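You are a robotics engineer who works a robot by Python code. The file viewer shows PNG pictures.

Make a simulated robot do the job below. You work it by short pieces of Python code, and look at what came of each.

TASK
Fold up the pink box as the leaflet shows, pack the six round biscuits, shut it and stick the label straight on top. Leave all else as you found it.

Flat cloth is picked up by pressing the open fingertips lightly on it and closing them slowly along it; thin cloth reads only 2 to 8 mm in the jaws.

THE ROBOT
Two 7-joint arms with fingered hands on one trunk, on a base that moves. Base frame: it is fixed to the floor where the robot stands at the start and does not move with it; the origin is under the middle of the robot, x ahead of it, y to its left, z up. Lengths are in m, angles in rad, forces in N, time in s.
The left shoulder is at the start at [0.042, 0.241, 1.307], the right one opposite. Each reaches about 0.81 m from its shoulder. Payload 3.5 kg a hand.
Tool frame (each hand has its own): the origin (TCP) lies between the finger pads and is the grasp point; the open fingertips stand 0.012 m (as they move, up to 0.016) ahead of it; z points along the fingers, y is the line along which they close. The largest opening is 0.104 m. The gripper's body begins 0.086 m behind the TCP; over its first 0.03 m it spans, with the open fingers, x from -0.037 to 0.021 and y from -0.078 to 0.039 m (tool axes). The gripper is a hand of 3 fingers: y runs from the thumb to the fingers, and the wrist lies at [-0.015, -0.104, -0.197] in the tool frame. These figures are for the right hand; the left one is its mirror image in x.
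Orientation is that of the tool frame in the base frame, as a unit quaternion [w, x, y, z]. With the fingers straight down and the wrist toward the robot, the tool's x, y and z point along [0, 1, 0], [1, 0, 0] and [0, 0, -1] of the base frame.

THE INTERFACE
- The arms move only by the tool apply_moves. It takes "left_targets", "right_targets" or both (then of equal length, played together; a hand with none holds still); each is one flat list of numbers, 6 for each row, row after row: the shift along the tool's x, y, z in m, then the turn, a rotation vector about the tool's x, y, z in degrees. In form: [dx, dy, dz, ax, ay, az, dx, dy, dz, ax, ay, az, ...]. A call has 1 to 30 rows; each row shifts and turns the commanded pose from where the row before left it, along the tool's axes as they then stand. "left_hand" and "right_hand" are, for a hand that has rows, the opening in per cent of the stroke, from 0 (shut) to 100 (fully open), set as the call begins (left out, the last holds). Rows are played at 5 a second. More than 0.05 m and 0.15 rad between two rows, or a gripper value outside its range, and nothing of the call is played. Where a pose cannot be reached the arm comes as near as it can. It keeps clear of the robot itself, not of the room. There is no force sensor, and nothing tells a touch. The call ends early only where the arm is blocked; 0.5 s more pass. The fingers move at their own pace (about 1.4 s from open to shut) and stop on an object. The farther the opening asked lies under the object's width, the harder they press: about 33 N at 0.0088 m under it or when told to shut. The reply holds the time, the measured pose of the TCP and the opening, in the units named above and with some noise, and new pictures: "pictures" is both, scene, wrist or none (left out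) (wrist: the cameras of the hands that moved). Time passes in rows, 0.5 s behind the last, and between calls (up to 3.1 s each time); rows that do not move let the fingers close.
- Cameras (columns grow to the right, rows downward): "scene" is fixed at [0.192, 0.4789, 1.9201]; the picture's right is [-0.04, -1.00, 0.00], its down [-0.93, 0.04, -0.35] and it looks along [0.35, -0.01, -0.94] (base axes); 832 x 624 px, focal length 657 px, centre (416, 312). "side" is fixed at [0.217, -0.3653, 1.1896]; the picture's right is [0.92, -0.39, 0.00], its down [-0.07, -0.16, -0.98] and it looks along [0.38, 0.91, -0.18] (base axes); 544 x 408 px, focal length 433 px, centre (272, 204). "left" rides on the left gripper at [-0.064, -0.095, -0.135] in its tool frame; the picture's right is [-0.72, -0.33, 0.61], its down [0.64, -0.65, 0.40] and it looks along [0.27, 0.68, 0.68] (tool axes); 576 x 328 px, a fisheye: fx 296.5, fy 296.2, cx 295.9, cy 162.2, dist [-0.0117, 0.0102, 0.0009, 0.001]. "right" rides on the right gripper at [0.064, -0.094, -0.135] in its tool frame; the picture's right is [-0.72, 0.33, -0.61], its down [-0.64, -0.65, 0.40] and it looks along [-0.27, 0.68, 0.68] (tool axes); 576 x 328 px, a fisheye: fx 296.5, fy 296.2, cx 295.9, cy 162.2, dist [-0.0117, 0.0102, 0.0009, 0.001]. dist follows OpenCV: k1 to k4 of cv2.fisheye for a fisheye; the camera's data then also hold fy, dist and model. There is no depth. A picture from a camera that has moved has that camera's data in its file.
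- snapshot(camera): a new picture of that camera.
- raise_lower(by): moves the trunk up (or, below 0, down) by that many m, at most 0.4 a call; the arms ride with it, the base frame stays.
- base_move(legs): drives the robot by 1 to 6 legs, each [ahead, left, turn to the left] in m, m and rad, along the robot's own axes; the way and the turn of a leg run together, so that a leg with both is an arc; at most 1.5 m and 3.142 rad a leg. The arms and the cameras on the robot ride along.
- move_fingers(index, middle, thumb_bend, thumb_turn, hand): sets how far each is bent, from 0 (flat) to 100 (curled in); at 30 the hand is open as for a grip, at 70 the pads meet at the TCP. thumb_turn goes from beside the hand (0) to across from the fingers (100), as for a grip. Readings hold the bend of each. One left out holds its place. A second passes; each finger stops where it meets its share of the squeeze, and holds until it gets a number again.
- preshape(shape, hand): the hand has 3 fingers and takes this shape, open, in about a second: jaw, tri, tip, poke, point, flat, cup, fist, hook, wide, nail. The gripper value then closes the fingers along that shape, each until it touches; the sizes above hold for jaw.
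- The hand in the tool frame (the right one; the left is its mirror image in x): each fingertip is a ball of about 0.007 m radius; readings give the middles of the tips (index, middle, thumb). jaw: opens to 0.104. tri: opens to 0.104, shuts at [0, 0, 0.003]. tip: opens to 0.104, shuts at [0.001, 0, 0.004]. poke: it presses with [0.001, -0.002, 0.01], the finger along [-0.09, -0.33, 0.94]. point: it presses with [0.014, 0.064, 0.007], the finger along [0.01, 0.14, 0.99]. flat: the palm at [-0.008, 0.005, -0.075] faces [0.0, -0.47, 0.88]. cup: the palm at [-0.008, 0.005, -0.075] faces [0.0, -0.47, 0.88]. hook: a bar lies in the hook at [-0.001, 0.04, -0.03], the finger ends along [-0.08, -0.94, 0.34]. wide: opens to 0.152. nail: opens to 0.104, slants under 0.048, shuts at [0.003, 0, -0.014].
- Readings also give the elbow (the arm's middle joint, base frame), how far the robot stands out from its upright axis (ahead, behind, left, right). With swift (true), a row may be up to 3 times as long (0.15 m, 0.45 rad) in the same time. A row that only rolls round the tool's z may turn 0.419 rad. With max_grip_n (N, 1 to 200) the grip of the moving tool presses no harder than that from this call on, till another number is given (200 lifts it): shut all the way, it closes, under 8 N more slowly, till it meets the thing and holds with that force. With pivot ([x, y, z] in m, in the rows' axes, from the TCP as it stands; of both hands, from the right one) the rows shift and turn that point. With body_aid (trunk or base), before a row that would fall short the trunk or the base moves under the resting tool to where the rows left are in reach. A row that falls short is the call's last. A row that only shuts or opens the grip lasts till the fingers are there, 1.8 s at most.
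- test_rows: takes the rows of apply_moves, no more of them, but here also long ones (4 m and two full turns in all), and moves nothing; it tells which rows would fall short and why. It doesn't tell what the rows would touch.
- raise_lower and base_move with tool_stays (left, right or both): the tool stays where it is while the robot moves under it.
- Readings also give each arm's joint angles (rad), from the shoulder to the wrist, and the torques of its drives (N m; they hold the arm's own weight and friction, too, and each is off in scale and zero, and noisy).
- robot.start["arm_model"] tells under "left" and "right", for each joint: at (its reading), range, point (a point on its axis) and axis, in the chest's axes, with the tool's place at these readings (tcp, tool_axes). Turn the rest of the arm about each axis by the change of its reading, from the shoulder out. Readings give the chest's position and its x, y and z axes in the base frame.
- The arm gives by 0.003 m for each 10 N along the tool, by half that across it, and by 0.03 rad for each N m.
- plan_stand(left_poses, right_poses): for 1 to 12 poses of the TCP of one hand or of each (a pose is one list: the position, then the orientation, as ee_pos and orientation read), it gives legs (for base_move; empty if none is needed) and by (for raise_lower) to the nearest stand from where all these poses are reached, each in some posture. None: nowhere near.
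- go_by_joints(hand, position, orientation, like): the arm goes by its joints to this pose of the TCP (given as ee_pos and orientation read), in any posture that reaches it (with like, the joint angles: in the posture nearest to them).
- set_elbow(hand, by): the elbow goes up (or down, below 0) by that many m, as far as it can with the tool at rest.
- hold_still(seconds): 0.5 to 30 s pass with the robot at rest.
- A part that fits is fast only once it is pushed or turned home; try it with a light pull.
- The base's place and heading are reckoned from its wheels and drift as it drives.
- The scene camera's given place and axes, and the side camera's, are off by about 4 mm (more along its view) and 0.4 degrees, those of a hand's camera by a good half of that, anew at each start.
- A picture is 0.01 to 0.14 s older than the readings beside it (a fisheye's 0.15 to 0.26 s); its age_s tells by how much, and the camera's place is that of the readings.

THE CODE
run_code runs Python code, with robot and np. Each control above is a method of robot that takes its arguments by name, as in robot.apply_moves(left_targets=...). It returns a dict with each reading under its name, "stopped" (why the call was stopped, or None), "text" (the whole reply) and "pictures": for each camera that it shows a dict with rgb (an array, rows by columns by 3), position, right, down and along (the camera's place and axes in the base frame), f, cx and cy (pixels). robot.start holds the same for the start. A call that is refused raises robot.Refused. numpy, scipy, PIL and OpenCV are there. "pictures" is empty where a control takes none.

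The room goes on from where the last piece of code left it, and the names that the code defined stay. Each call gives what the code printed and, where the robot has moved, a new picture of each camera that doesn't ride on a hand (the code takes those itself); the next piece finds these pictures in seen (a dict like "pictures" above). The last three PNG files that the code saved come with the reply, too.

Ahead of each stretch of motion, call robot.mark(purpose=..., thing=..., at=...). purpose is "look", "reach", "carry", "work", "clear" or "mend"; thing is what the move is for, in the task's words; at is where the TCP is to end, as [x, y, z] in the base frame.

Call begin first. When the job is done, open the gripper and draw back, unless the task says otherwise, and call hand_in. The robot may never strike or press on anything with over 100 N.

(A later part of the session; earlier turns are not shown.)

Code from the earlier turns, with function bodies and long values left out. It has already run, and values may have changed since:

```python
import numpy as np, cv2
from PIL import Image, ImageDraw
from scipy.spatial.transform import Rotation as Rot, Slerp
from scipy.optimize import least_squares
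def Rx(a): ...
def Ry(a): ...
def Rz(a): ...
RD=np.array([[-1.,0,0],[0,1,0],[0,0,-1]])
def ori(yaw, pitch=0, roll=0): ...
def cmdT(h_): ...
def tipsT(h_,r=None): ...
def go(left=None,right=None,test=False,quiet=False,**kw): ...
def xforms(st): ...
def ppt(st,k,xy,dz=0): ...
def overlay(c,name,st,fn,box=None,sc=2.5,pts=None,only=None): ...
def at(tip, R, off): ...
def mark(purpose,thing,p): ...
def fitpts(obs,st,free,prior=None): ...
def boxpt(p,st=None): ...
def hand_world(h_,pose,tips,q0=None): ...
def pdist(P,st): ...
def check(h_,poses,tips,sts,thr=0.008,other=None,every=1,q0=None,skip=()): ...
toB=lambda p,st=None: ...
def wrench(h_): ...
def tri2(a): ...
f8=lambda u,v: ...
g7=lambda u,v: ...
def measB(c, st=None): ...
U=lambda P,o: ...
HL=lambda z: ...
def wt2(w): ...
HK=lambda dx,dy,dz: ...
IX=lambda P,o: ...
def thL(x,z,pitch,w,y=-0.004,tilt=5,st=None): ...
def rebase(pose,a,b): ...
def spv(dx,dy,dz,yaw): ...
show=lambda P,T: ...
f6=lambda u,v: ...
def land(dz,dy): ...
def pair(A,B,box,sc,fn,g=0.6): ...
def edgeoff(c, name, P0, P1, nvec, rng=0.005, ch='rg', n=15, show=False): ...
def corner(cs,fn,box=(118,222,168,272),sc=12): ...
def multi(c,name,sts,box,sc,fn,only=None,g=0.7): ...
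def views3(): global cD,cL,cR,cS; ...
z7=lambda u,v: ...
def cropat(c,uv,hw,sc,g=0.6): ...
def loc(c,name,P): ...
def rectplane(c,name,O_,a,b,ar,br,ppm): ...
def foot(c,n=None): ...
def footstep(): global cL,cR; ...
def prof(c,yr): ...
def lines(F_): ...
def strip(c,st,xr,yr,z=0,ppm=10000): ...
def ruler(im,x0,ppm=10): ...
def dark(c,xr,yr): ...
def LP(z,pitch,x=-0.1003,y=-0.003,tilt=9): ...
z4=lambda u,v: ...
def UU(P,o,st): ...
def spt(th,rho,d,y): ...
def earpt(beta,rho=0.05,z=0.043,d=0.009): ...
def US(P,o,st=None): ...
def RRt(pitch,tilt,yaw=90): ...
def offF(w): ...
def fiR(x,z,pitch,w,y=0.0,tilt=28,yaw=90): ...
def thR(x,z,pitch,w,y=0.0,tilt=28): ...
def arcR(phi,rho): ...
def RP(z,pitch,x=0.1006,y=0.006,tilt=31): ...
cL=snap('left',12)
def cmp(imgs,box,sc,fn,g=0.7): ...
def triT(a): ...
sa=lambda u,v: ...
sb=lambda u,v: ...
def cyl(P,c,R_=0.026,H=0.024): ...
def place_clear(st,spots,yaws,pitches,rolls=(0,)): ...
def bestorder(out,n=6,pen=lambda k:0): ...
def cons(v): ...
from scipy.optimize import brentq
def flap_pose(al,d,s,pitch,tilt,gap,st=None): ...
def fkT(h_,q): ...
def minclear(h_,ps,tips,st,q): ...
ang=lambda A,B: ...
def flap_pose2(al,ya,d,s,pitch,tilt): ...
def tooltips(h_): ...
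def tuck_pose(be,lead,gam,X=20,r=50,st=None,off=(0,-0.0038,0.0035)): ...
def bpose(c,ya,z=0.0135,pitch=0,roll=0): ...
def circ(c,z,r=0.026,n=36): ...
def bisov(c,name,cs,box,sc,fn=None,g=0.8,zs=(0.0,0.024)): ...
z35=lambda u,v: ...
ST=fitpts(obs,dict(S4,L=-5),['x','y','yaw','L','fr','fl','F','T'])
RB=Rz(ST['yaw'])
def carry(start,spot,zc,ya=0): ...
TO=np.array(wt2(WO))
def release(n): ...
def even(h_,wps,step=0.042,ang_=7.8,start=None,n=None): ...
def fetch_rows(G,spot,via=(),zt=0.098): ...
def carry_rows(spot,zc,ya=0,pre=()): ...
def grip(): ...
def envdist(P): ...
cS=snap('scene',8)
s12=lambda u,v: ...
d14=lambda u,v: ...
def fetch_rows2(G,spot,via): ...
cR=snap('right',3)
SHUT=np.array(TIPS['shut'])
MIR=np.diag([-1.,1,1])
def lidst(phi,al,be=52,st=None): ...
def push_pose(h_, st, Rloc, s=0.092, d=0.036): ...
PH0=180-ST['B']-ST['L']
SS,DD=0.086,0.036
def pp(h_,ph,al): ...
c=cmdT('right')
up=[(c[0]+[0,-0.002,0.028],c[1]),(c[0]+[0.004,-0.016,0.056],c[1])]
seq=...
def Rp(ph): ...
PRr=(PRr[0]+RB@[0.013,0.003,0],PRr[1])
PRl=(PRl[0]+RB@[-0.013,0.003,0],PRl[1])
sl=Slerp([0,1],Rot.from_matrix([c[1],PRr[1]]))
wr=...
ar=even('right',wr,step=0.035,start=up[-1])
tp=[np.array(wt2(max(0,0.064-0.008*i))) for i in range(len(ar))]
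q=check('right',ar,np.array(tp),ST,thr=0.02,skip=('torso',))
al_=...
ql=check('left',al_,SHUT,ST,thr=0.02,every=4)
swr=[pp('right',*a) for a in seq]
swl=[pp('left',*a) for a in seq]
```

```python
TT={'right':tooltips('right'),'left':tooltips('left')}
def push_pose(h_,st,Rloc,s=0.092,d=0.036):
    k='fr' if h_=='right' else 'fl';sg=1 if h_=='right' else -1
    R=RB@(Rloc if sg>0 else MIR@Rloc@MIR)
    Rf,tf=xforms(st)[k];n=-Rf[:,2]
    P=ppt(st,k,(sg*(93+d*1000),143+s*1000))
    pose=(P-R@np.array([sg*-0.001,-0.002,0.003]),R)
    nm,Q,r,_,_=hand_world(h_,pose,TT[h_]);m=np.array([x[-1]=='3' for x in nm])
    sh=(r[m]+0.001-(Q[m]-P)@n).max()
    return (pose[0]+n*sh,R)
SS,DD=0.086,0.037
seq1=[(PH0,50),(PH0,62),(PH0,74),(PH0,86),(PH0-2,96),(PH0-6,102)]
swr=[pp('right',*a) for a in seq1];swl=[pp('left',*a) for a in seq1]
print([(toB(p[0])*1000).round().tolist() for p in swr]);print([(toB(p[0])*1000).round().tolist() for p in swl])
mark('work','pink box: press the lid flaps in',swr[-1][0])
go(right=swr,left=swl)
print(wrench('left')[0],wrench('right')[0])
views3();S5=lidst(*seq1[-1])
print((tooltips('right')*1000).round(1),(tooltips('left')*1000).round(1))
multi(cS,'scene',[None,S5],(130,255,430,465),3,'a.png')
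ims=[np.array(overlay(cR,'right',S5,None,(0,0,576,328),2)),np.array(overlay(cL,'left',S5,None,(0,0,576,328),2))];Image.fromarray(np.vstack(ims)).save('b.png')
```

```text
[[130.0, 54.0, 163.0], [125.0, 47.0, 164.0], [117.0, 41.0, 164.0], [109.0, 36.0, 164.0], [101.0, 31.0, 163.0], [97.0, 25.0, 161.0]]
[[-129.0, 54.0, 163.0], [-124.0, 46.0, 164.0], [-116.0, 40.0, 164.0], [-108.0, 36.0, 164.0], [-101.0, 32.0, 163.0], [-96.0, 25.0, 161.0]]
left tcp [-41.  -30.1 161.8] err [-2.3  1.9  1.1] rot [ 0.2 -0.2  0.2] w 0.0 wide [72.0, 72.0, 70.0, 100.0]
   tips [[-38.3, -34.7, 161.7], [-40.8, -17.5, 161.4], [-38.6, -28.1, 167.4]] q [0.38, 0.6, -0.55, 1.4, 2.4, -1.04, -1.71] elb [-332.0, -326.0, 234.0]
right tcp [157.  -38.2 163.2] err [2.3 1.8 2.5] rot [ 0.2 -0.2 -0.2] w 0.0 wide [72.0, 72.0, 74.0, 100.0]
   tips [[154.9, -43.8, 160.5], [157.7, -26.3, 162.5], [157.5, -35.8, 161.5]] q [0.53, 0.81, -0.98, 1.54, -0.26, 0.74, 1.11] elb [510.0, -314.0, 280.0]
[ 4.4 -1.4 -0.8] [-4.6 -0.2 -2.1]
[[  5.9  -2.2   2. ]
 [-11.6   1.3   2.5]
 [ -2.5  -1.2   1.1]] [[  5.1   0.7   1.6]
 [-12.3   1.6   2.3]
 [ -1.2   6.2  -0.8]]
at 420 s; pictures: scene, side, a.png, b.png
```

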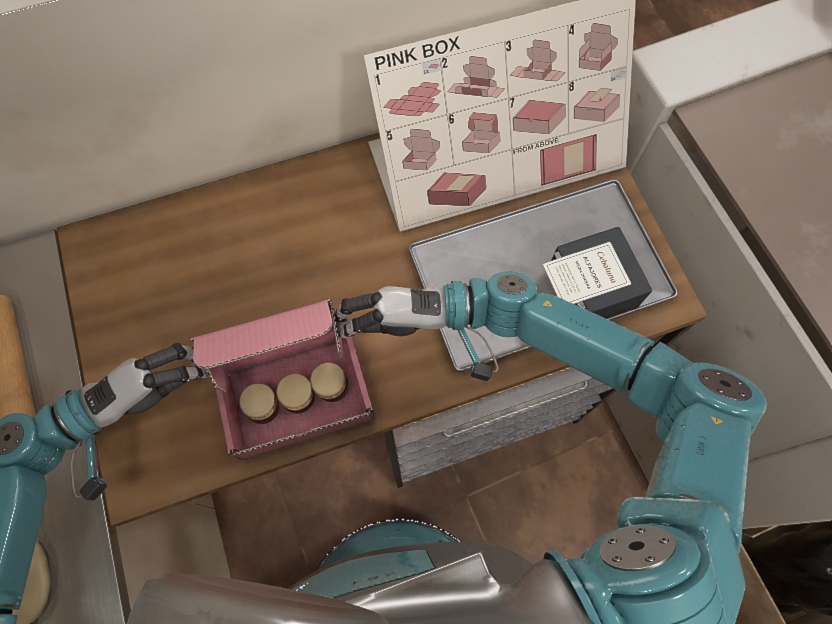

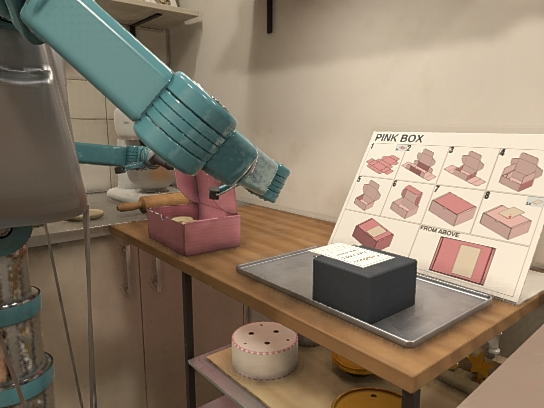

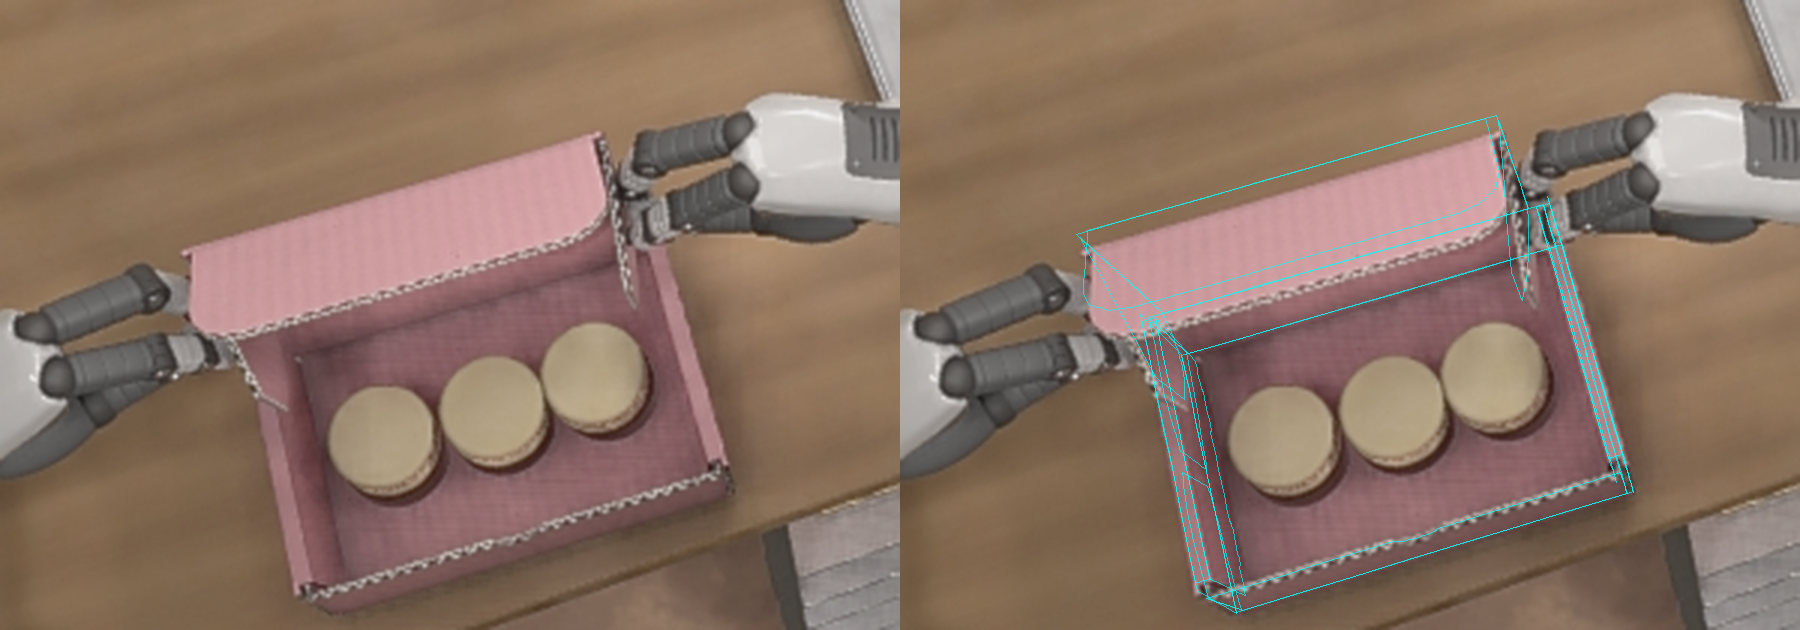

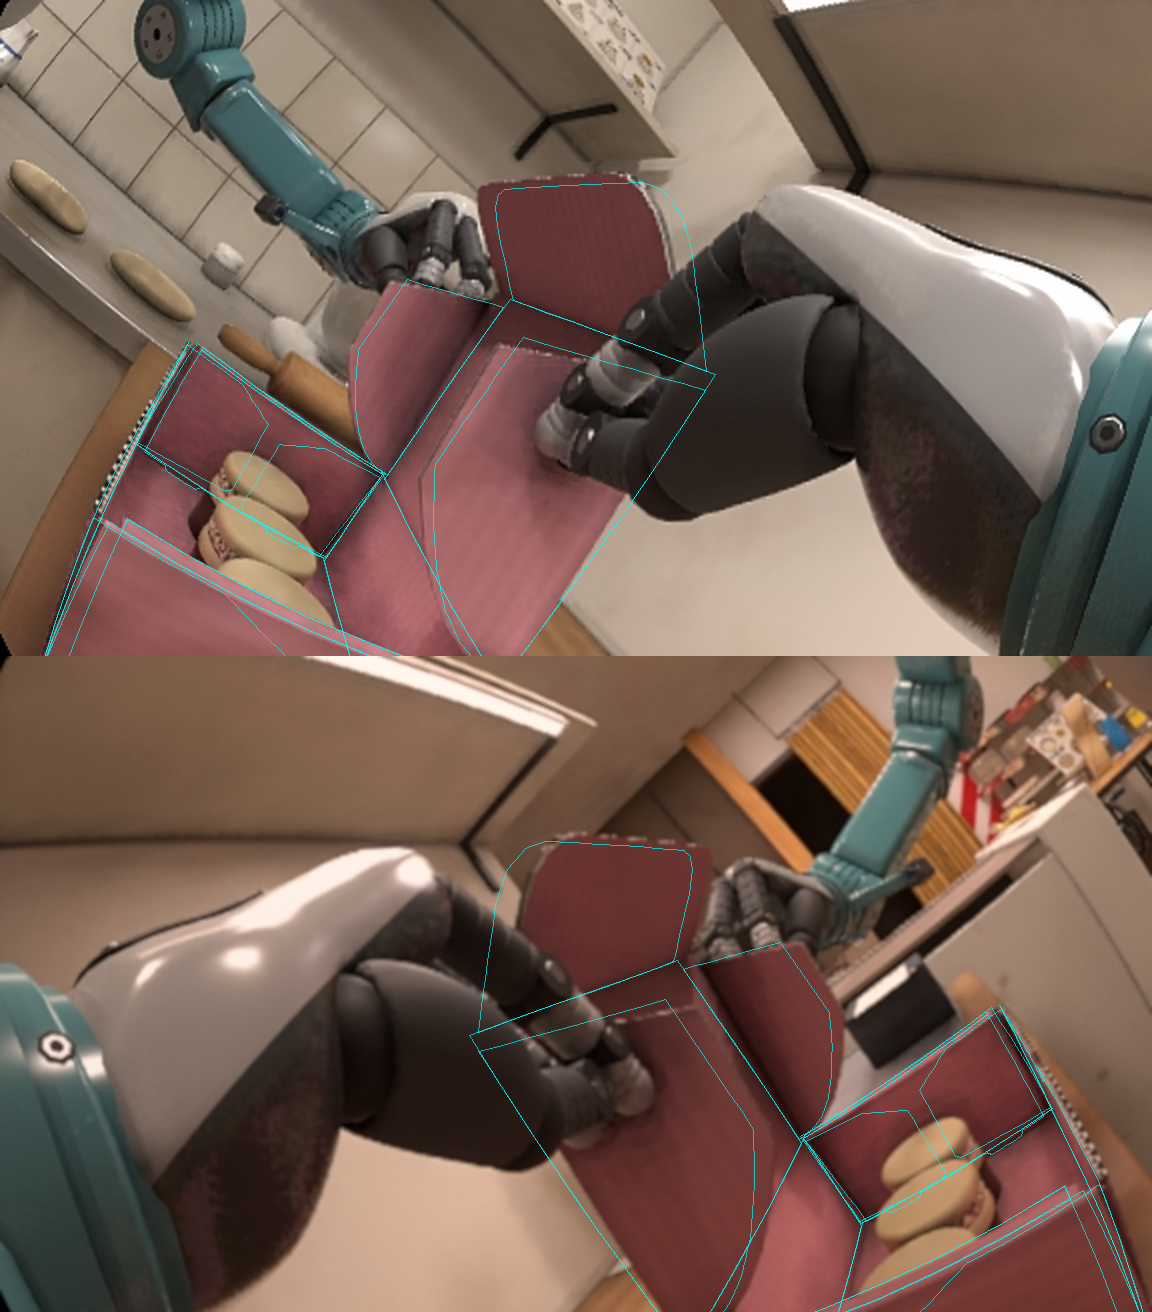

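```python
z3=lambda u,v:(130+u/3-.5,255+v/3-.5);h2=lambda u,v:(u/2-.5,v/2-.5)
obs=[(cS,'scene','L',(-93,279),z3(183,252)),(cS,'scene','L',(93,279),z3(604,134)),(cS,'scene','fl',(-156.8,250),z3(257,394)),(cS,'scene','fl',(-156.8,203),z3(287,410)),
(cS,'scene','fr',(156.8,203),z3(634,307)),(cS,'scene','F',(100.7,-142.7),z3(722,470)),(cS,'scene','F',(-100.7,-142.7),z3(309,597)),(cS,'scene','base',(-102,-70),z3(337,613)),(cS,'scene','base',(102,-70),z3(733,490)),
(cR,'right','fr',(156.8,250),h2(497,346)),(cR,'right','fr',(156.8,203),h2(417,479)),(cL,'left','fl',(-156.8,250),h2(694,1008-656)),(cL,'left','fl',(-156.8,203),h2(772,1143-656))]
S5=fitpts(obs,S5,['x','y','yaw','L','fr','fl','F']);print('phi',180-S5['B']-S5['L'])
for h_,k in (('right','fr'),('left','fl')):
    Rf,tf=xforms(S5)[k];Q=(tipsT(h_)-tf)@Rf*1000;print(h_,[(round(abs(x[0])-93),round(x[1]-143),round(-x[2],1)) for x in Q])
```

```text
{'x': 57.3, 'y': -58.5, 'yaw': -2.4, 'L': 5.9, 'fr': 99.3, 'fl': 99.8, 'F': 84.5} res [-0.1  0.9  0.2  0.6  0.6  0.9 -0.5 -0.2 -0.2  0.3 -0.3  0.4 -0.4 -0.2  1.1 -2.4 -1.2 -0.8  0.1 -1.4  0.8  0.6 -0.3 -1.5 -0.5  0. ]
phi 82.5
right [(36, 93, np.float64(9.9)), (18, 93, np.float64(9.0)), (28, 93, np.float64(10.8))]
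left [(35, 94, np.float64(9.6)), (18, 92, np.float64(9.9)), (28, 99, np.float64(9.0))]
at 420 s; pictures: none, as the robot has not moved
```

```python
TT={'right':tooltips('right'),'left':tooltips('left')}
PHc=83.5;PAR={}
def Rp(ph):
    t=(PHc-ph)/(PHc-40);return Rx(-2.2+(16.2)*t)@ori(76,56.9-8*t)
for h_ in ('right','left'):
    r=least_squares(lambda v:(push_pose(h_,lidst(PHc,v[2]),Rp(PHc),v[0]/1000,v[1]/1000)[0]-cmdT(h_)[0])*1000,[88,32,103],diff_step=1e-3);PAR[h_]=r.x;print(h_,r.x.round(1),r.fun.round(2),np.degrees(ang(push_pose(h_,lidst(PHc,100),Rp(PHc))[1],cmdT(h_)[1])))
def pq(h_,ph,da=0): s,d,al=PAR[h_];return push_pose(h_,lidst(ph,al+da),Rp(ph),s/1000,d/1000)
phs=[79,74,69,64,59]
swr=[pq('right',p_,1) for p_ in phs];swl=[pq('left',p_,1) for p_ in phs]
print([(toB(p[0])*1000).round().tolist() for p in swr]);print([(toB(p[0])*1000).round().tolist() for p in swl])
mark('work','pink box: swing the lid down, flaps inside',pq('right',40)[0])
go(right=swr,left=swl)
print(wrench('left')[0],wrench('right')[0])
views3();S5=lidst(59,100)
multi(cS,'scene',[None,S5],(130,255,430,465),3,'a.png')
ims=[np.array(overlay(cR,'right',S5,None,(0,0,576,328),2)),np.array(overlay(cL,'left',S5,None,(0,0,576,328),2))];Image.fromarray(np.vstack(ims)).save('b.png')
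```

```text
right [ 88.6  31.  100.1] [ 0. -0. -0.] 0.023536608302366754
left [ 88.6  30.3 104.7] [0. 0. 0.] 0.02353660830236884
[[97.0, 18.0, 157.0], [97.0, 11.0, 153.0], [98.0, 5.0, 147.0], [98.0, -2.0, 142.0], [99.0, -7.0, 135.0]]
[[-96.0, 18.0, 157.0], [-97.0, 11.0, 153.0], [-97.0, 4.0, 147.0], [-98.0, -2.0, 142.0], [-98.0, -7.0, 135.0]]
left tcp [-43.4 -62.5 136.6] err [-1.2  1.8  1.3] rot [ 0.1 -0.2 -0. ] w 0.0 wide [72.0, 71.0, 70.0, 100.0]
   tips [[-39.9, -68.8, 135.2], [-42.4, -53.0, 139.1], [-40.8, -62.5, 140.3]] q [0.25, 0.63, -0.5, 1.51, 2.35, -1.01, -1.86] elb [-345.0, -356.0, 232.0]
right tcp [156.3 -71.4 138. ] err [1.5 0.7 2.6] rot [ 0.   0.3 -0.3] w 0.0 wide [72.0, 72.0, 75.0, 100.0]
   tips [[154.4, -76.6, 134.4], [157.0, -59.5, 139.0], [157.0, -68.7, 138.1]] q [0.41, 0.84, -0.95, 1.63, -0.3, 0.7, 0.93] elb [514.0, -338.0, 270.0]
[-1.  -0.7 -0.5] [ 0.1 -0.3  0.4]
at 422 s; pictures: scene, side, a.png, b.png
```

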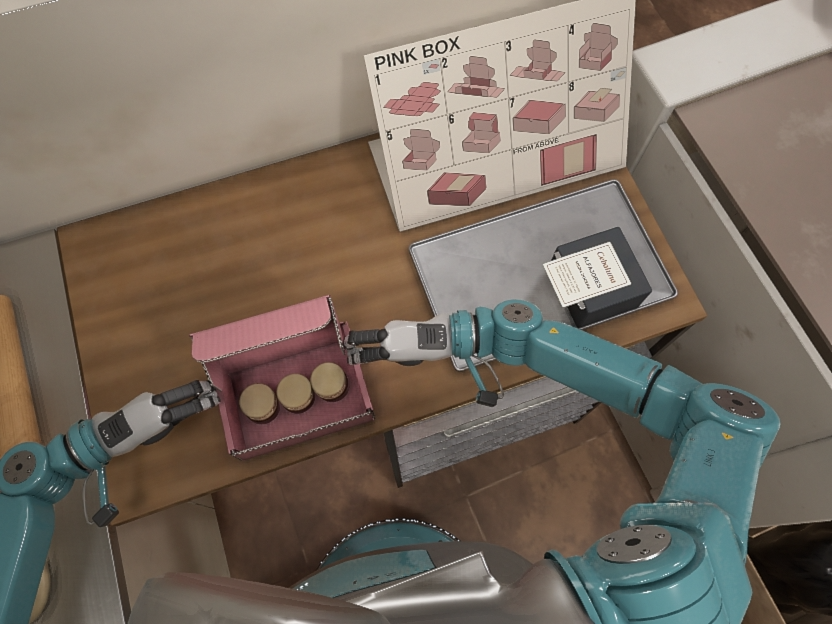

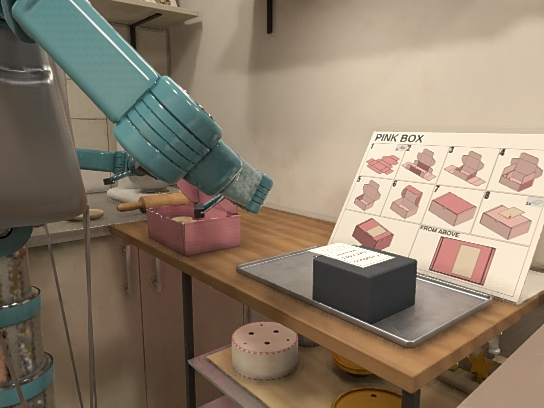

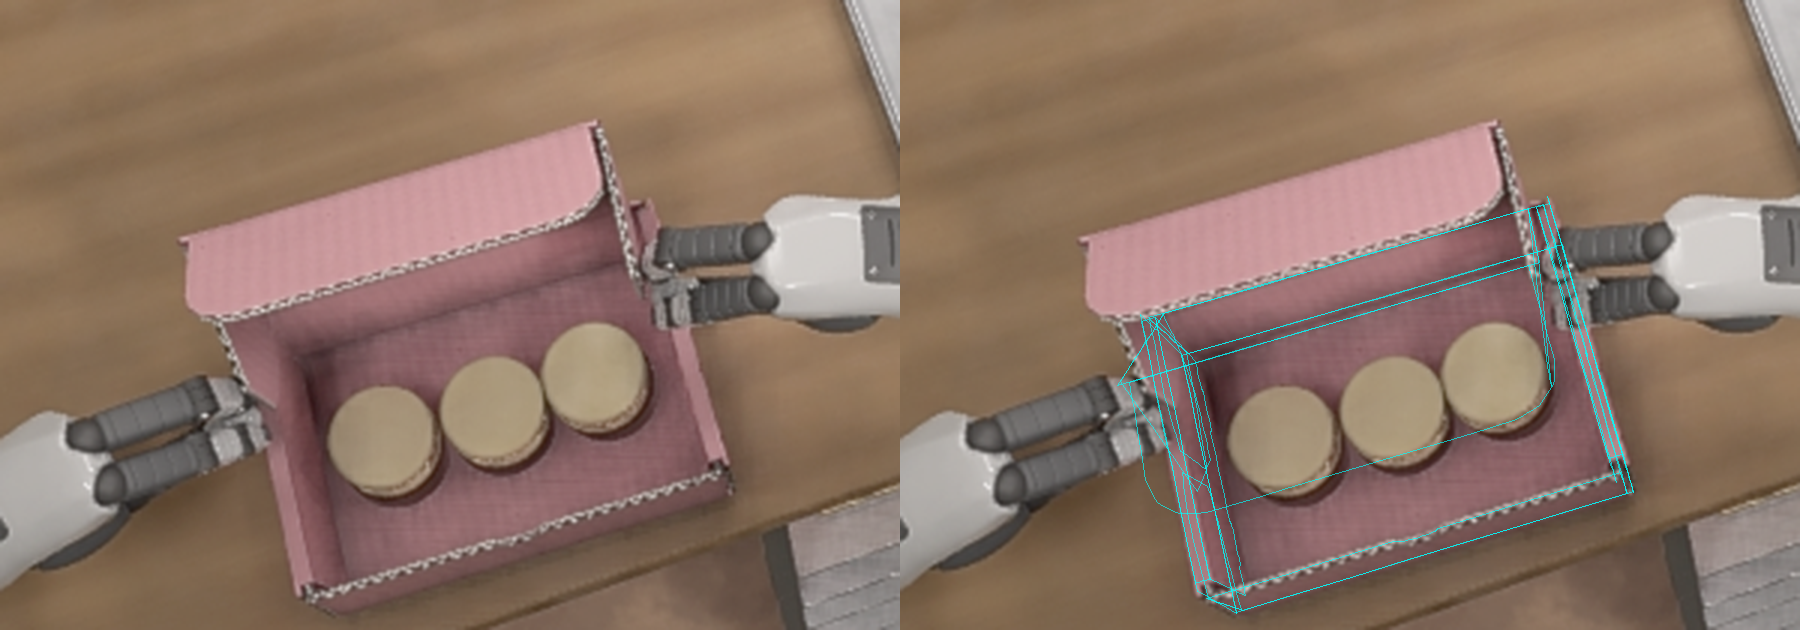

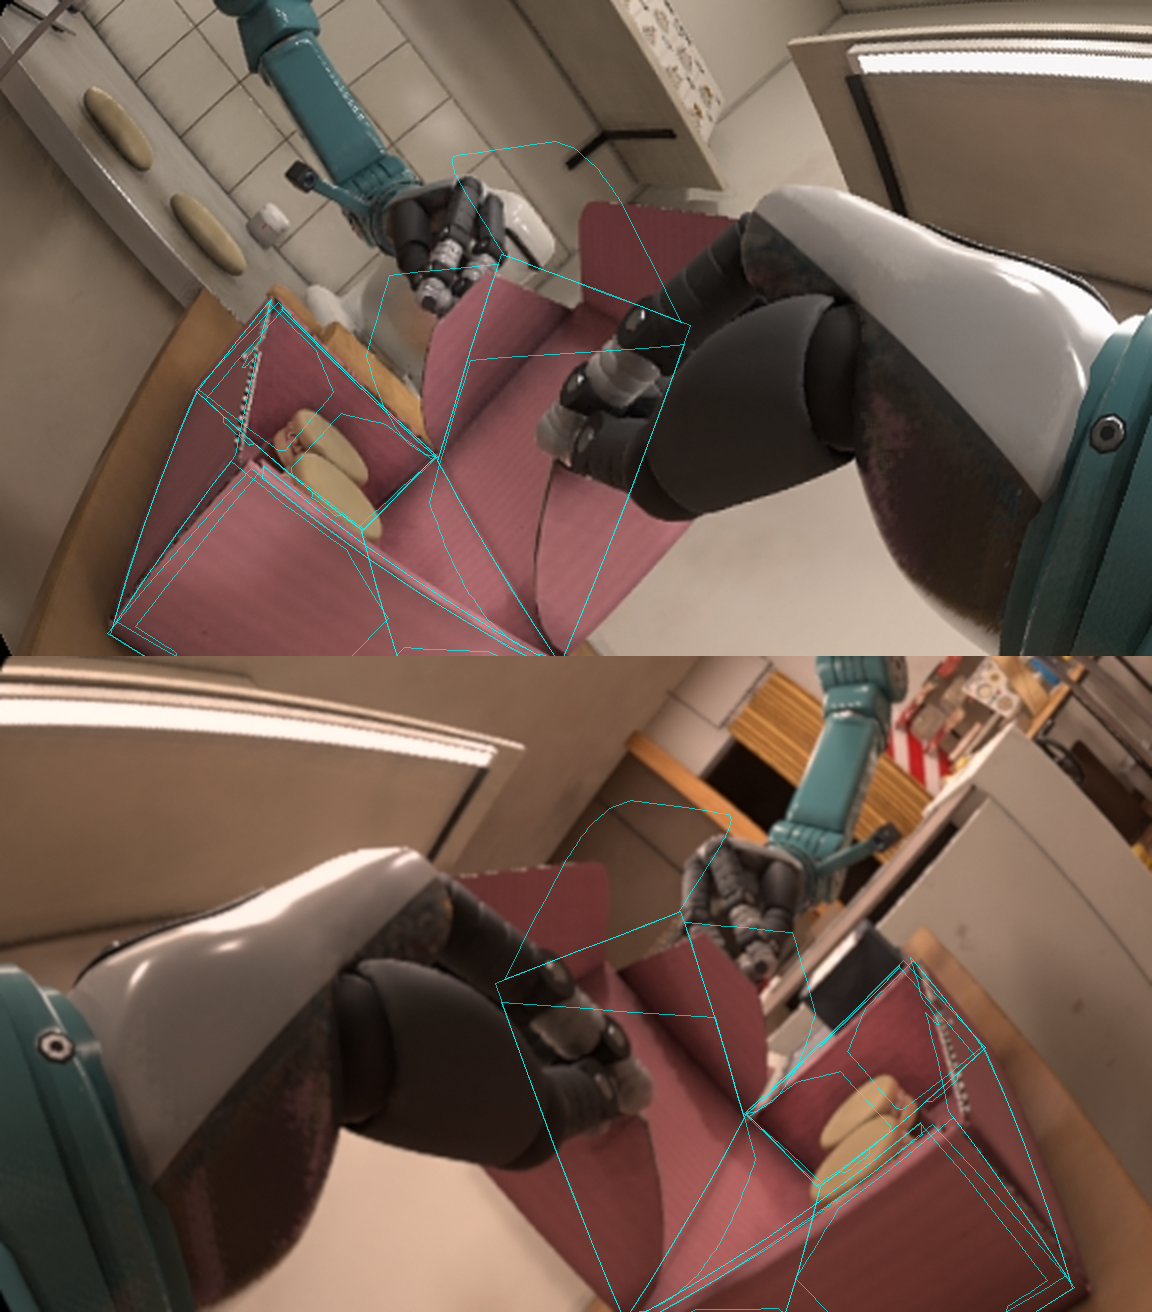

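```python
z3=lambda u,v:(130+u/3-.5,255+v/3-.5)
obs=[(cS,'scene','L',(-93,279),z3(179,241)),(cS,'scene','L',(93,279),z3(599,122)),(cS,'scene','fl',(-156.8,250),z3(246,384)),(cS,'scene','fl',(-156.8,203),z3(275,406)),(cR,'right','fr',(156.8,203),h2(553,470))]
S5=fitpts(obs,lidst(86,92),['L','fr','fl']);print('phi',180-S5['B']-S5['L'])
WC=0.048;TC=np.array(wt2(WC));TC[:,2]-=0.0012
def Rcorner(ph,psi,el,pi_): return Rx(90-ph)@Rz(psi)@Rx(pi_)@Ry(90-el)@RD
def corner_pose(h_,ph,al,Rloc,s=0.088,d=0.038,tips=None):
    tips=TC if tips is None else tips
    k='fr' if h_=='right' else 'fl';sg=1 if h_=='right' else -1
    R=RB@(Rloc if sg>0 else MIR@Rloc@MIR)
    return at(ppt(lidst(ph,al),k,(sg*(93+d*1000),143+s*1000),-8.5),R,tips[2]*[sg,1,1])
def clr(h_,pose,tips,st,n=5,q=None):
    nm,P,r,q,e=hand_world(h_,pose,tips,q);D={**pdist(P,st),**envdist(P)}
    return sorted((round((d-r).min()*1000),k,nm[np.argmin(d-r)]) for k,d in D.items())[:n],q
for el,pi_ in ((35,0),(35,15),(25,15),(45,15),(35,28)):
    psi=brentq(lambda a:-((lambda ps:((ps[0]+TC[:2]@ps[1].T-xforms(lidst(90,93))['L'][1])@xforms(lidst(90,93))['L'][0])[:,2].max())(corner_pose('right',90,93,Rcorner(90,a,el,pi_))))-0.008,5,70)
    print('== el',el,'pitch',pi_,'psi',round(psi,1));q=[0.6,0.7,-0.6,1.8,1,-0.9,1]
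    for ph,al in ((90,50),(90,93),(40,93)):
        ps=corner_pose('right',ph,al,Rcorner(ph,psi,el,pi_));o,q=clr('right',ps,TC,lidst(ph,al),q=q);RL,tL=xforms(lidst(ph,al))['L']
        print(ph,al,q.round(1).tolist(),o,(((ps[0]+TC[:2]@ps[1].T-tL)@RL)*1000-[0,143,0]).round().tolist())
```

```text
{'L': 2.4, 'fr': 91.4, 'fl': 97.8} res [-0.4  0.5  0.1  0.4  0.6  1.7  0.5  0.8  2.  -1.9]
phi 86.0
== el 35 pitch 0 psi 37.9
90 50 [0.7, 0.5, -0.6, 1.3, 1.7, -1.2, -0.1] [(0, 'fr', 'thumb3'), (15, 'L', 'index3'), (41, 'T', 'index3'), (74, 'Or', 'middle3'), (75, 'B', 'middle3')] [[82.0, 92.0, -23.0], [90.0, 78.0, -28.0]]
90 93 [0.6, 0.5, -0.6, 1.4, 1.7, -1.2, -0.0] [(0, 'L', 'index3'), (0, 'fr', 'thumb3'), (31, 'T', 'index1'), (71, 'B', 'middle3'), (77, 'Ir', 'middle3')] [[58.0, 92.0, -8.0], [65.0, 78.0, -14.0]]
40 93 [0.1, 0.5, -0.4, 1.8, 1.6, -0.7, -0.9] [(0, 'L', 'index3'), (0, 'fr', 'thumb3'), (18, 'Ir', 'thumb3'), (18, 'Or', 'thumb3'), (18, 'Rr', 'thumb3')] [[58.0, 92.0, -8.0], [65.0, 78.0, -14.0]]
== el 35 pitch 15 psi 34.0
90 50 [0.5, 0.5, -0.4, 1.4, 1.7, -1.1, -0.3] [(0, 'fr', 'thumb3'), (15, 'L', 'index3'), (28, 'T', 'index3'), (81, 'Or', 'thumb3'), (81, 'Rr', 'thumb3')] [[87.0, 108.0, -23.0], [93.0, 94.0, -31.0]]
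90 93 [0.4, 0.4, -0.4, 1.5, 1.7, -1.1, -0.3] [(0, 'L', 'index3'), (0, 'fr', 'thumb3'), (17, 'T', 'index2'), (79, 'Ir', 'thumb3'), (79, 'Or', 'thumb3')] [[63.0, 108.0, -8.0], [69.0, 94.0, -16.0]]
40 93 [-0.0, 0.3, -0.1, 1.7, 1.8, -1.0, -1.4] [(0, 'L', 'index3'), (0, 'fr', 'thumb3'), (17, 'T', 'index2'), (18, 'Ir', 'thumb3'), (18, 'Or', 'thumb3')] [[63.0, 108.0, -8.0], [69.0, 94.0, -16.0]]
== el 25 pitch 15 psi 34.5
90 50 [0.5, 0.4, -0.3, 1.2, 1.8, -1.3, -0.4] [(0, 'fr', 'thumb3'), (15, 'L', 'index3'), (27, 'T', 'index3'), (81, 'Or', 'thumb3'), (81, 'Rr', 'thumb3')] [[88.0, 109.0, -23.0], [91.0, 94.0, -30.0]]
90 93 [0.5, 0.3, -0.3, 1.3, 1.8, -1.3, -0.4] [(0, 'L', 'index3'), (0, 'fr', 'thumb3'), (19, 'T', 'index3'), (79, 'Ir', 'thumb3'), (79, 'Or', 'thumb3')] [[63.0, 109.0, -8.0], [67.0, 94.0, -15.0]]
40 93 [0.1, 0.3, -0.1, 1.6, 1.8, -1.2, -1.3] [(0, 'L', 'index3'), (0, 'fr', 'thumb3'), (18, 'Ir', 'thumb3'), (18, 'Or', 'thumb3'), (18, 'Rr', 'thumb3')] [[63.0, 109.0, -8.0], [67.0, 94.0, -15.0]]
== el 45 pitch 15 psi 33.7
90 50 [0.5, 0.6, -0.5, 1.5, 1.6, -1.0, -0.2] [(0, 'fr', 'thumb3'), (15, 'L', 'index3'), (28, 'T', 'index3'), (81, 'Or', 'thumb3'), (81, 'Rr', 'thumb3')] [[87.0, 107.0, -23.0], [95.0, 95.0, -32.0]]
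90 93 [0.5, 0.5, -0.5, 1.6, 1.5, -1.0, -0.1] [(0, 'L', 'index3'), (0, 'fr', 'thumb3'), (15, 'T', 'index2'), (79, 'Ir', 'thumb3'), (79, 'Or', 'thumb3')] [[63.0, 107.0, -8.0], [70.0, 95.0, -17.0]]
40 93 [-0.1, 0.3, -0.1, 1.8, 1.7, -0.8, -1.4] [(0, 'L', 'index3'), (0, 'fr', 'thumb3'), (15, 'T', 'index2'), (18, 'Ir', 'thumb3'), (18, 'Or', 'thumb3')] [[63.0, 107.0, -8.0], [70.0, 95.0, -17.0]]
== el 35 pitch 28 psi 24.2
90 50 [0.3, 0.4, -0.2, 1.5, 1.8, -1.0, -0.5] [(0, 'fr', 'thumb3'), (15, 'L', 'index3'), (21, 'T', 'index3'), (81, 'Or', 'thumb3'), (81, 'Rr', 'thumb3')] [[98.0, 121.0, -23.0], [104.0, 108.0, -33.0]]
90 93 [0.2, 0.3, -0.2, 1.6, 1.7, -1.0, -0.4] [(0, 'L', 'index3'), (0, 'fr', 'thumb3'), (7, 'T', 'index3'), (79, 'Ir', 'thumb3'), (79, 'Or', 'thumb3')] [[74.0, 121.0, -8.0], [80.0, 108.0, -18.0]]
40 93 [-0.1, 0.1, 0.0, 1.6, 2.0, -1.2, -1.7] [(0, 'L', 'index3'), (0, 'fr', 'thumb3'), (7, 'T', 'index3'), (17, 'Or', 'thumb3'), (17, 'Rr', 'thumb3')] [[74.0, 121.0, -8.0], [80.0, 108.0, -18.0]]
at 422 s; pictures: none, as the robot has not moved
```

```python
EL,PI_=42,10;SS,DD=0.092,0.038
PSI=brentq(lambda a:-((lambda ps:((ps[0]+TC[:2]@ps[1].T-xforms(lidst(90,93))['L'][1])@xforms(lidst(90,93))['L'][0])[:,2].max())(corner_pose('right',90,94,Rcorner(90,a,EL,PI_),SS,DD)))-0.008,5,70);print(PSI)
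def cp(h_,ph,al): return corner_pose(h_,ph,al,Rcorner(ph,PSI,EL,PI_),SS,DD)
S6=lidst(88,54);PT={}
for h_,sg in (('right',1),('left',-1)):
    c=cmdT(h_);pre=cp(h_,88,50);pre=(pre[0]+RB@[sg*0.010,0.004,0],pre[1]);sl=Slerp([0,1],Rot.from_matrix([c[1],pre[1]]))
    w=[(boxpt((sg*0.135,0.004,0.142)),sl(0.1).as_matrix()),(boxpt((sg*0.168,0.030,0.156)),sl(0.45).as_matrix()),(boxpt((sg*0.150,0.068,0.170)),sl(0.88).as_matrix()),pre]
    PT[h_]=even(h_,w,step=0.03,n=13);print(h_,(toB(pre[0])*1000).round(),np.degrees(ang(c[1],pre[1])),max(np.degrees(ang(a[1],b[1])) for a,b in zip([c]+PT[h_],PT[h_])))
    check(h_,PT[h_],np.array([wt2(min(WC,0.009*i)) for i in range(13)]),S6,thr=0.02)
seq2=[(88,58),(88,70),(88,82),(86,93),(80,95),(73,95),(66,95),(59,95),(52,95),(45,95),(37,95)]
go(right=PT['right']+[cp('right',*a) for a in seq2],left=PT['left']+[cp('left',*a) for a in seq2],test=True)
```

```text
35.45728352285979
right [118.  71. 173.] 63.39579042099386 5.426059239175137
0   fr/middle2 -4
1   fr/middle3 -7
2   fr/index2 -5
3   fr/index3 3
4   fr/index3 12
5   fr/index3 18
6   
7   
8   
9   
10   
11   
12  [1.4, 0.8, -1.9, 1.5, -0.1, 0.5, 2.2] L/index3 18, fr/thumb3 12
left [-118.   71.  173.] 63.39579042099385 5.431637575428259
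0   fl/middle2 -3
1   fl/middle3 -7
2   fl/index2 -6
3   fl/index3 2
4   fl/index3 11
5   fl/index3 17
6   
7   
8   
9   
10   
11   
12  [0.6, 0.5, -0.4, 1.3, 1.7, -1.2, -0.3] L/index3 18, fl/thumb3 12
every row is in reach
left fingertips at the last pose, as now bent (base frame): [[0.4, 0.727, 1.035], [0.413, 0.737, 1.036], [0.406, 0.731, 1.039]]
right fingertips at the last pose, as now bent (base frame): [[0.438, 0.574, 1.034], [0.456, 0.572, 1.034], [0.447, 0.572, 1.036]]
at 422 s; pictures: scene, side
```

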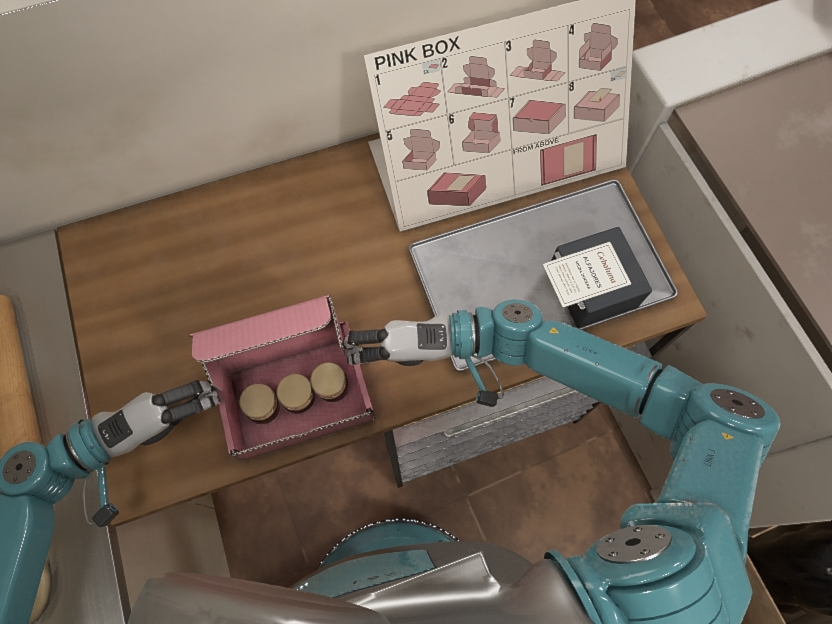

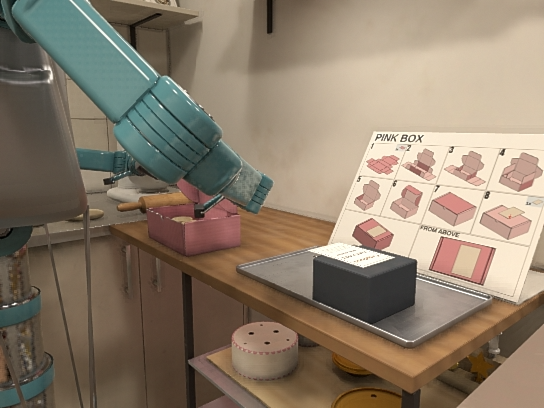

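```python
mark('mend','pink box: take the lid at its corners after the fingers slipped',PT['right'][-1][0])
go(right=PT['right'][:4],left=PT['left'][:4],quiet=True)
go(right=PT['right'][4:],left=PT['left'][4:],right_hand=WC/0.152*100,left_hand=WC/0.152*100,max_grip_n=12)
views3()
print((tooltips('right')*1000).round(1),(tooltips('left')*1000).round(1))
multi(cS,'scene',[None,S6],(130,255,430,465),3,'a.png')
ims=[np.array(overlay(cR,'right',S6,None,(0,0,576,328),2)),np.array(overlay(cL,'left',S6,None,(0,0,576,328),2))];Image.fromarray(np.vstack(ims)).save('b.png')
```

```text
left tcp [-58.5  16.3 173.7] err [0.2 1.2 1. ] rot [0.2 0.  0. ] w 0.0466 wide [52.0, 51.0, 53.0, 100.0]
   tips [[-34.8, 35.7, 181.0], [-41.7, 44.9, 169.9], [-75.8, -9.4, 165.0]] q [0.85, 0.71, -0.97, 1.3, 2.14, -0.93, -0.46] elb [-354.0, -249.0, 313.0]
right tcp [178.4   7.5 174. ] err [1.  1.9 1.3] rot [ 0.2 -0.2  0.1] w 0.0473 wide [52.0, 51.0, 53.0, 100.0]
   tips [[156.1, 27.7, 181.6], [164.8, 37.1, 170.0], [194.0, -19.5, 165.3]] q [1.18, 0.85, -1.59, 1.46, -0.48, 0.57, 2.46] elb [515.0, -237.0, 379.0]
[[  6.3  30.1   4.4]
 [-11.   30.7   3.6]
 [ -0.3 -32.2   2.9]] [[  5.3  30.8   4.2]
 [-10.6  31.4   4. ]
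 [ -0.1 -32.    3.1]]
at 425 s; pictures: scene, side, a.png, b.png
```

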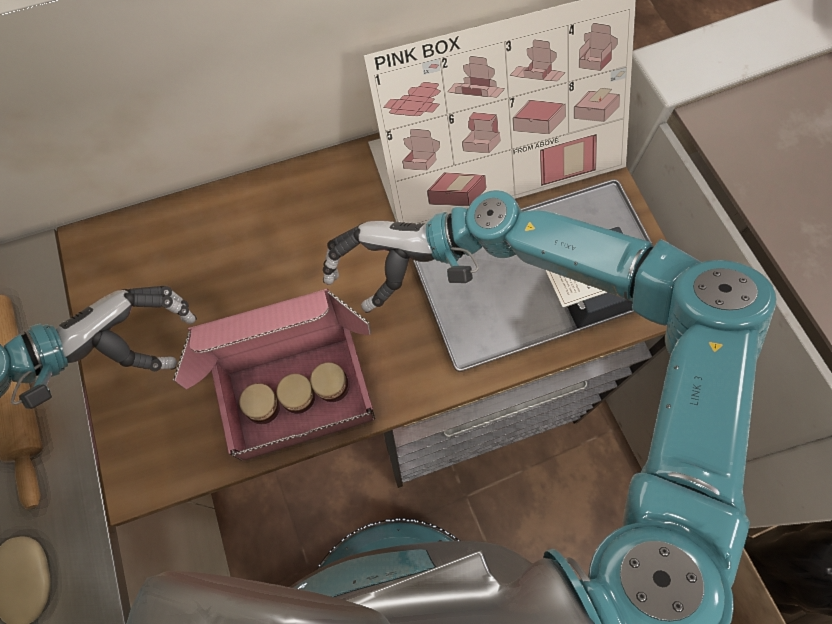

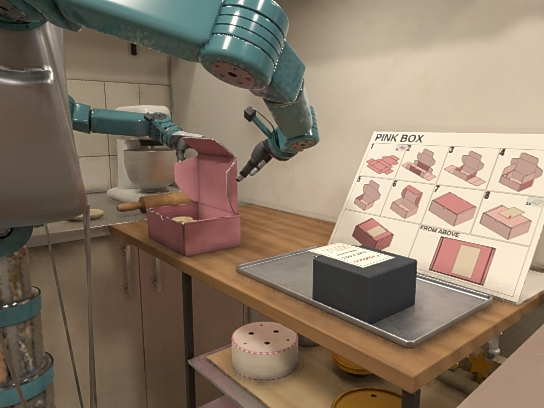

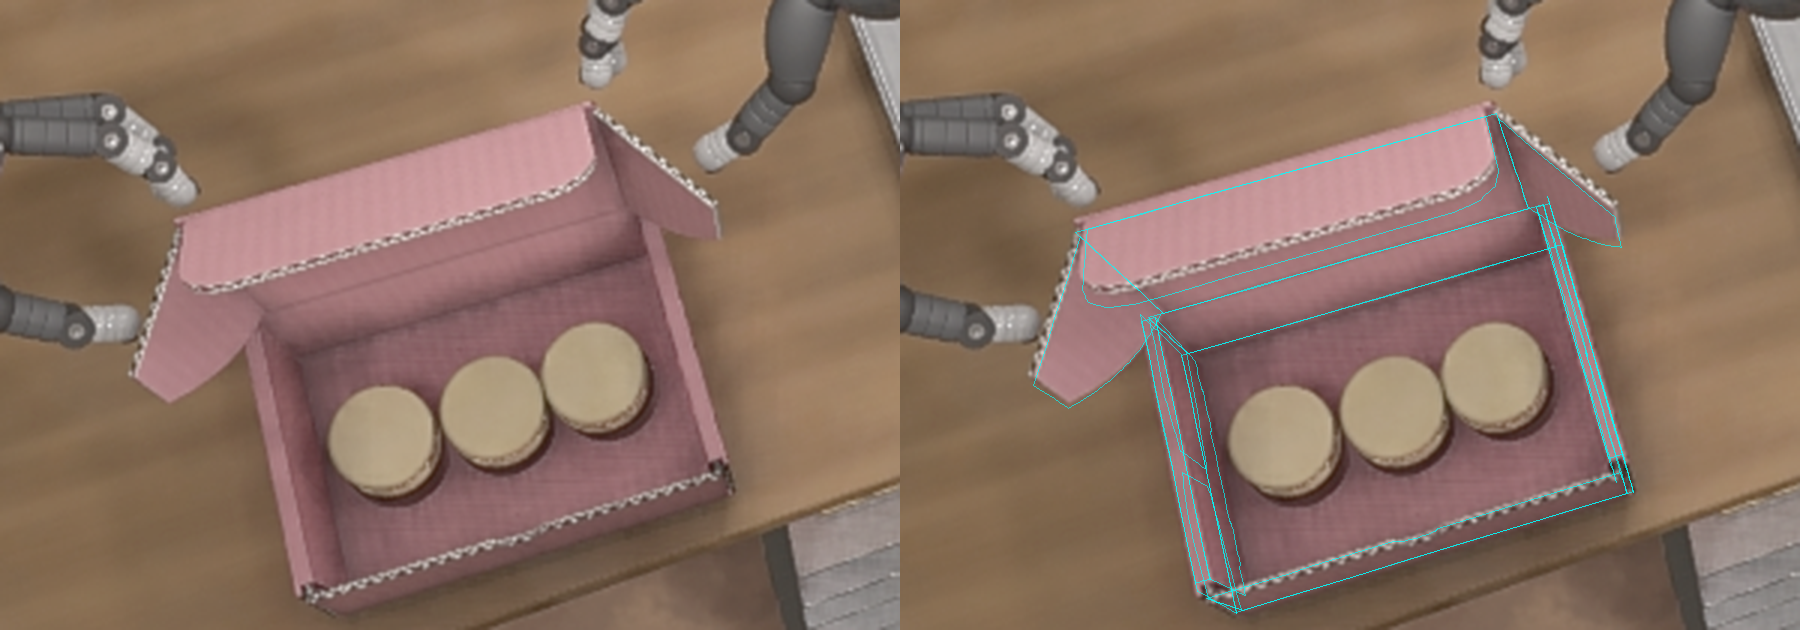

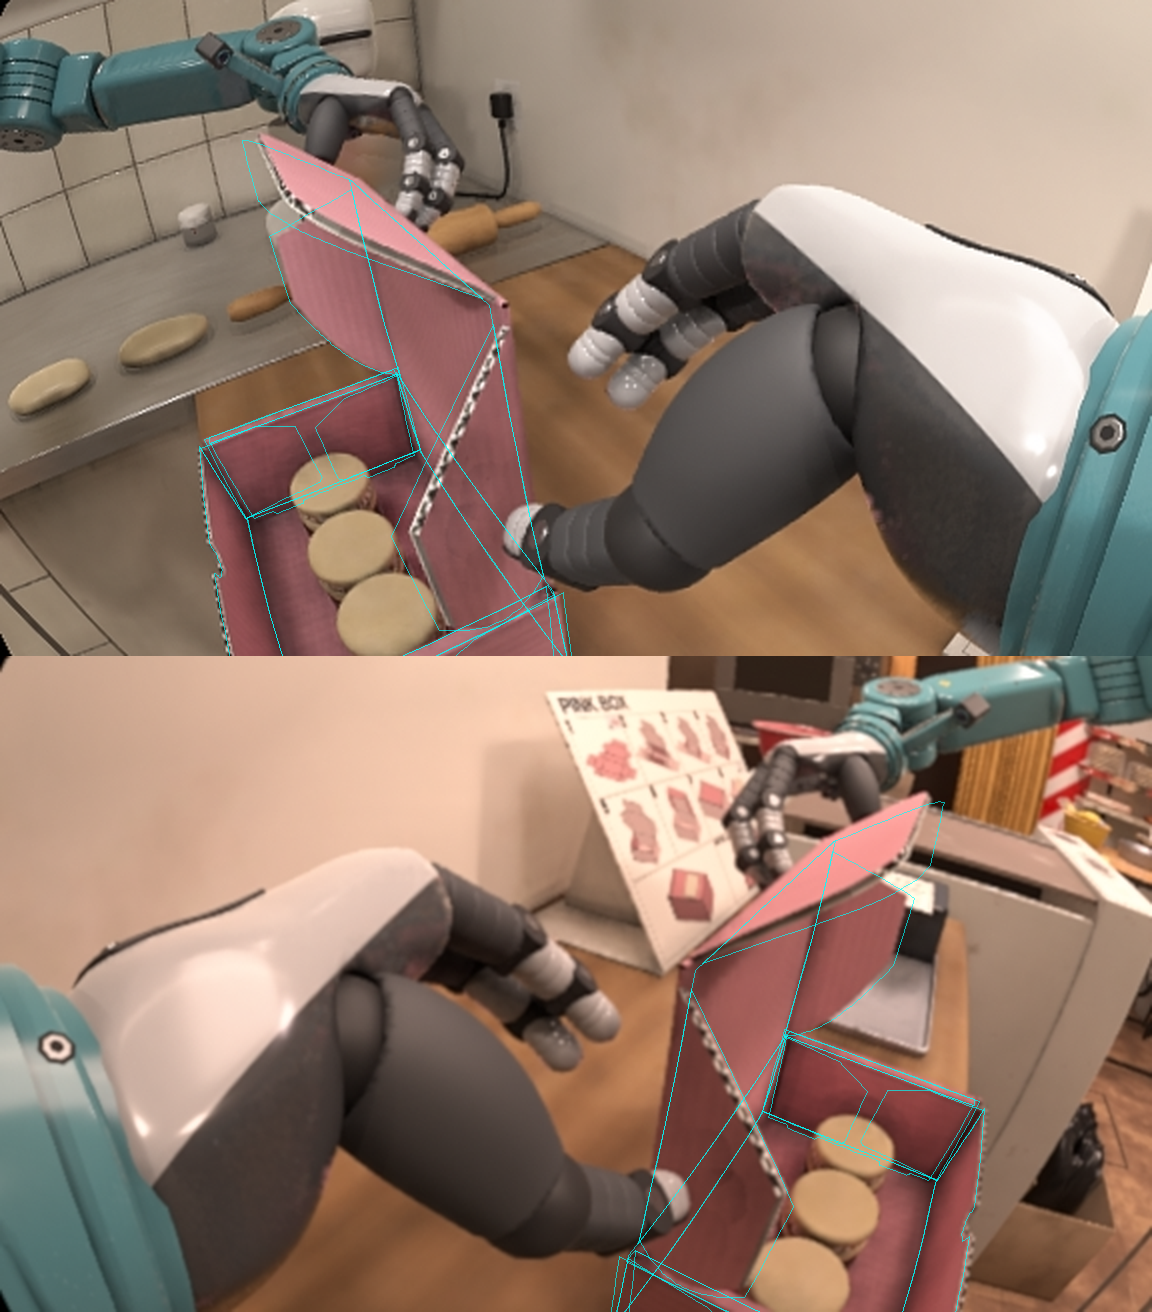

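```python
seq2=[(90,56),(90,68),(90,80),(89,91),(86,98),(80,99),(74,99)]
mark('work','pink box: flaps in, swing the lid down',cp('right',37,99)[0])
go(right=[cp('right',*a) for a in seq2],left=[cp('left',*a) for a in seq2])
print(wrench('left')[0],wrench('right')[0])
views3();S6=lidst(74,95)
print((tooltips('right')*1000).round(1),(tooltips('left')*1000).round(1))
multi(cS,'scene',[None,S6],(130,255,430,465),3,'a.png')
ims=[np.array(overlay(cR,'right',S6,None,(0,0,576,328),2)),np.array(overlay(cL,'left',S6,None,(0,0,576,328),2))];Image.fromarray(np.vstack(ims)).save('b.png')
```

```text
left tcp [-23.2 -26.3 166.2] err [-1.2  2.9  0.9] rot [-0.1 -0.2 -0.1] w 0.0484 wide [52.0, 51.0, 51.0, 100.0]
   tips [[0.4, -9.2, 178.2], [-6.3, 2.3, 169.5], [-39.9, -50.1, 152.1]] q [0.68, 0.8, -0.96, 1.64, 2.06, -0.64, -0.57] elb [-377.0, -283.0, 297.0]
right tcp [139.  -34.5 166.4] err [1.7 1.1 1.1] rot [ 0.4 -0.1 -0. ] w 0.0483 wide [52.0, 51.0, 51.0, 100.0]
   tips [[115.7, -16.5, 179.3], [125.4, -4.8, 169.6], [153.9, -59.7, 152.0]] q [1.05, 0.92, -1.54, 1.76, -0.58, 0.25, 2.28] elb [530.0, -264.0, 359.0]
[ 1.  -0.3 -1.1] [-2.3 -0.1 -1.1]
[[  7.   31.    4.3]
 [-11.   30.7   3.6]
 [  1.1 -32.5   3.2]] [[  5.3  30.8   4.2]
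 [-10.6  31.4   4. ]
 [  1.1 -32.1   3.1]]
at 428 s; pictures: scene, side, a.png, b.png
```

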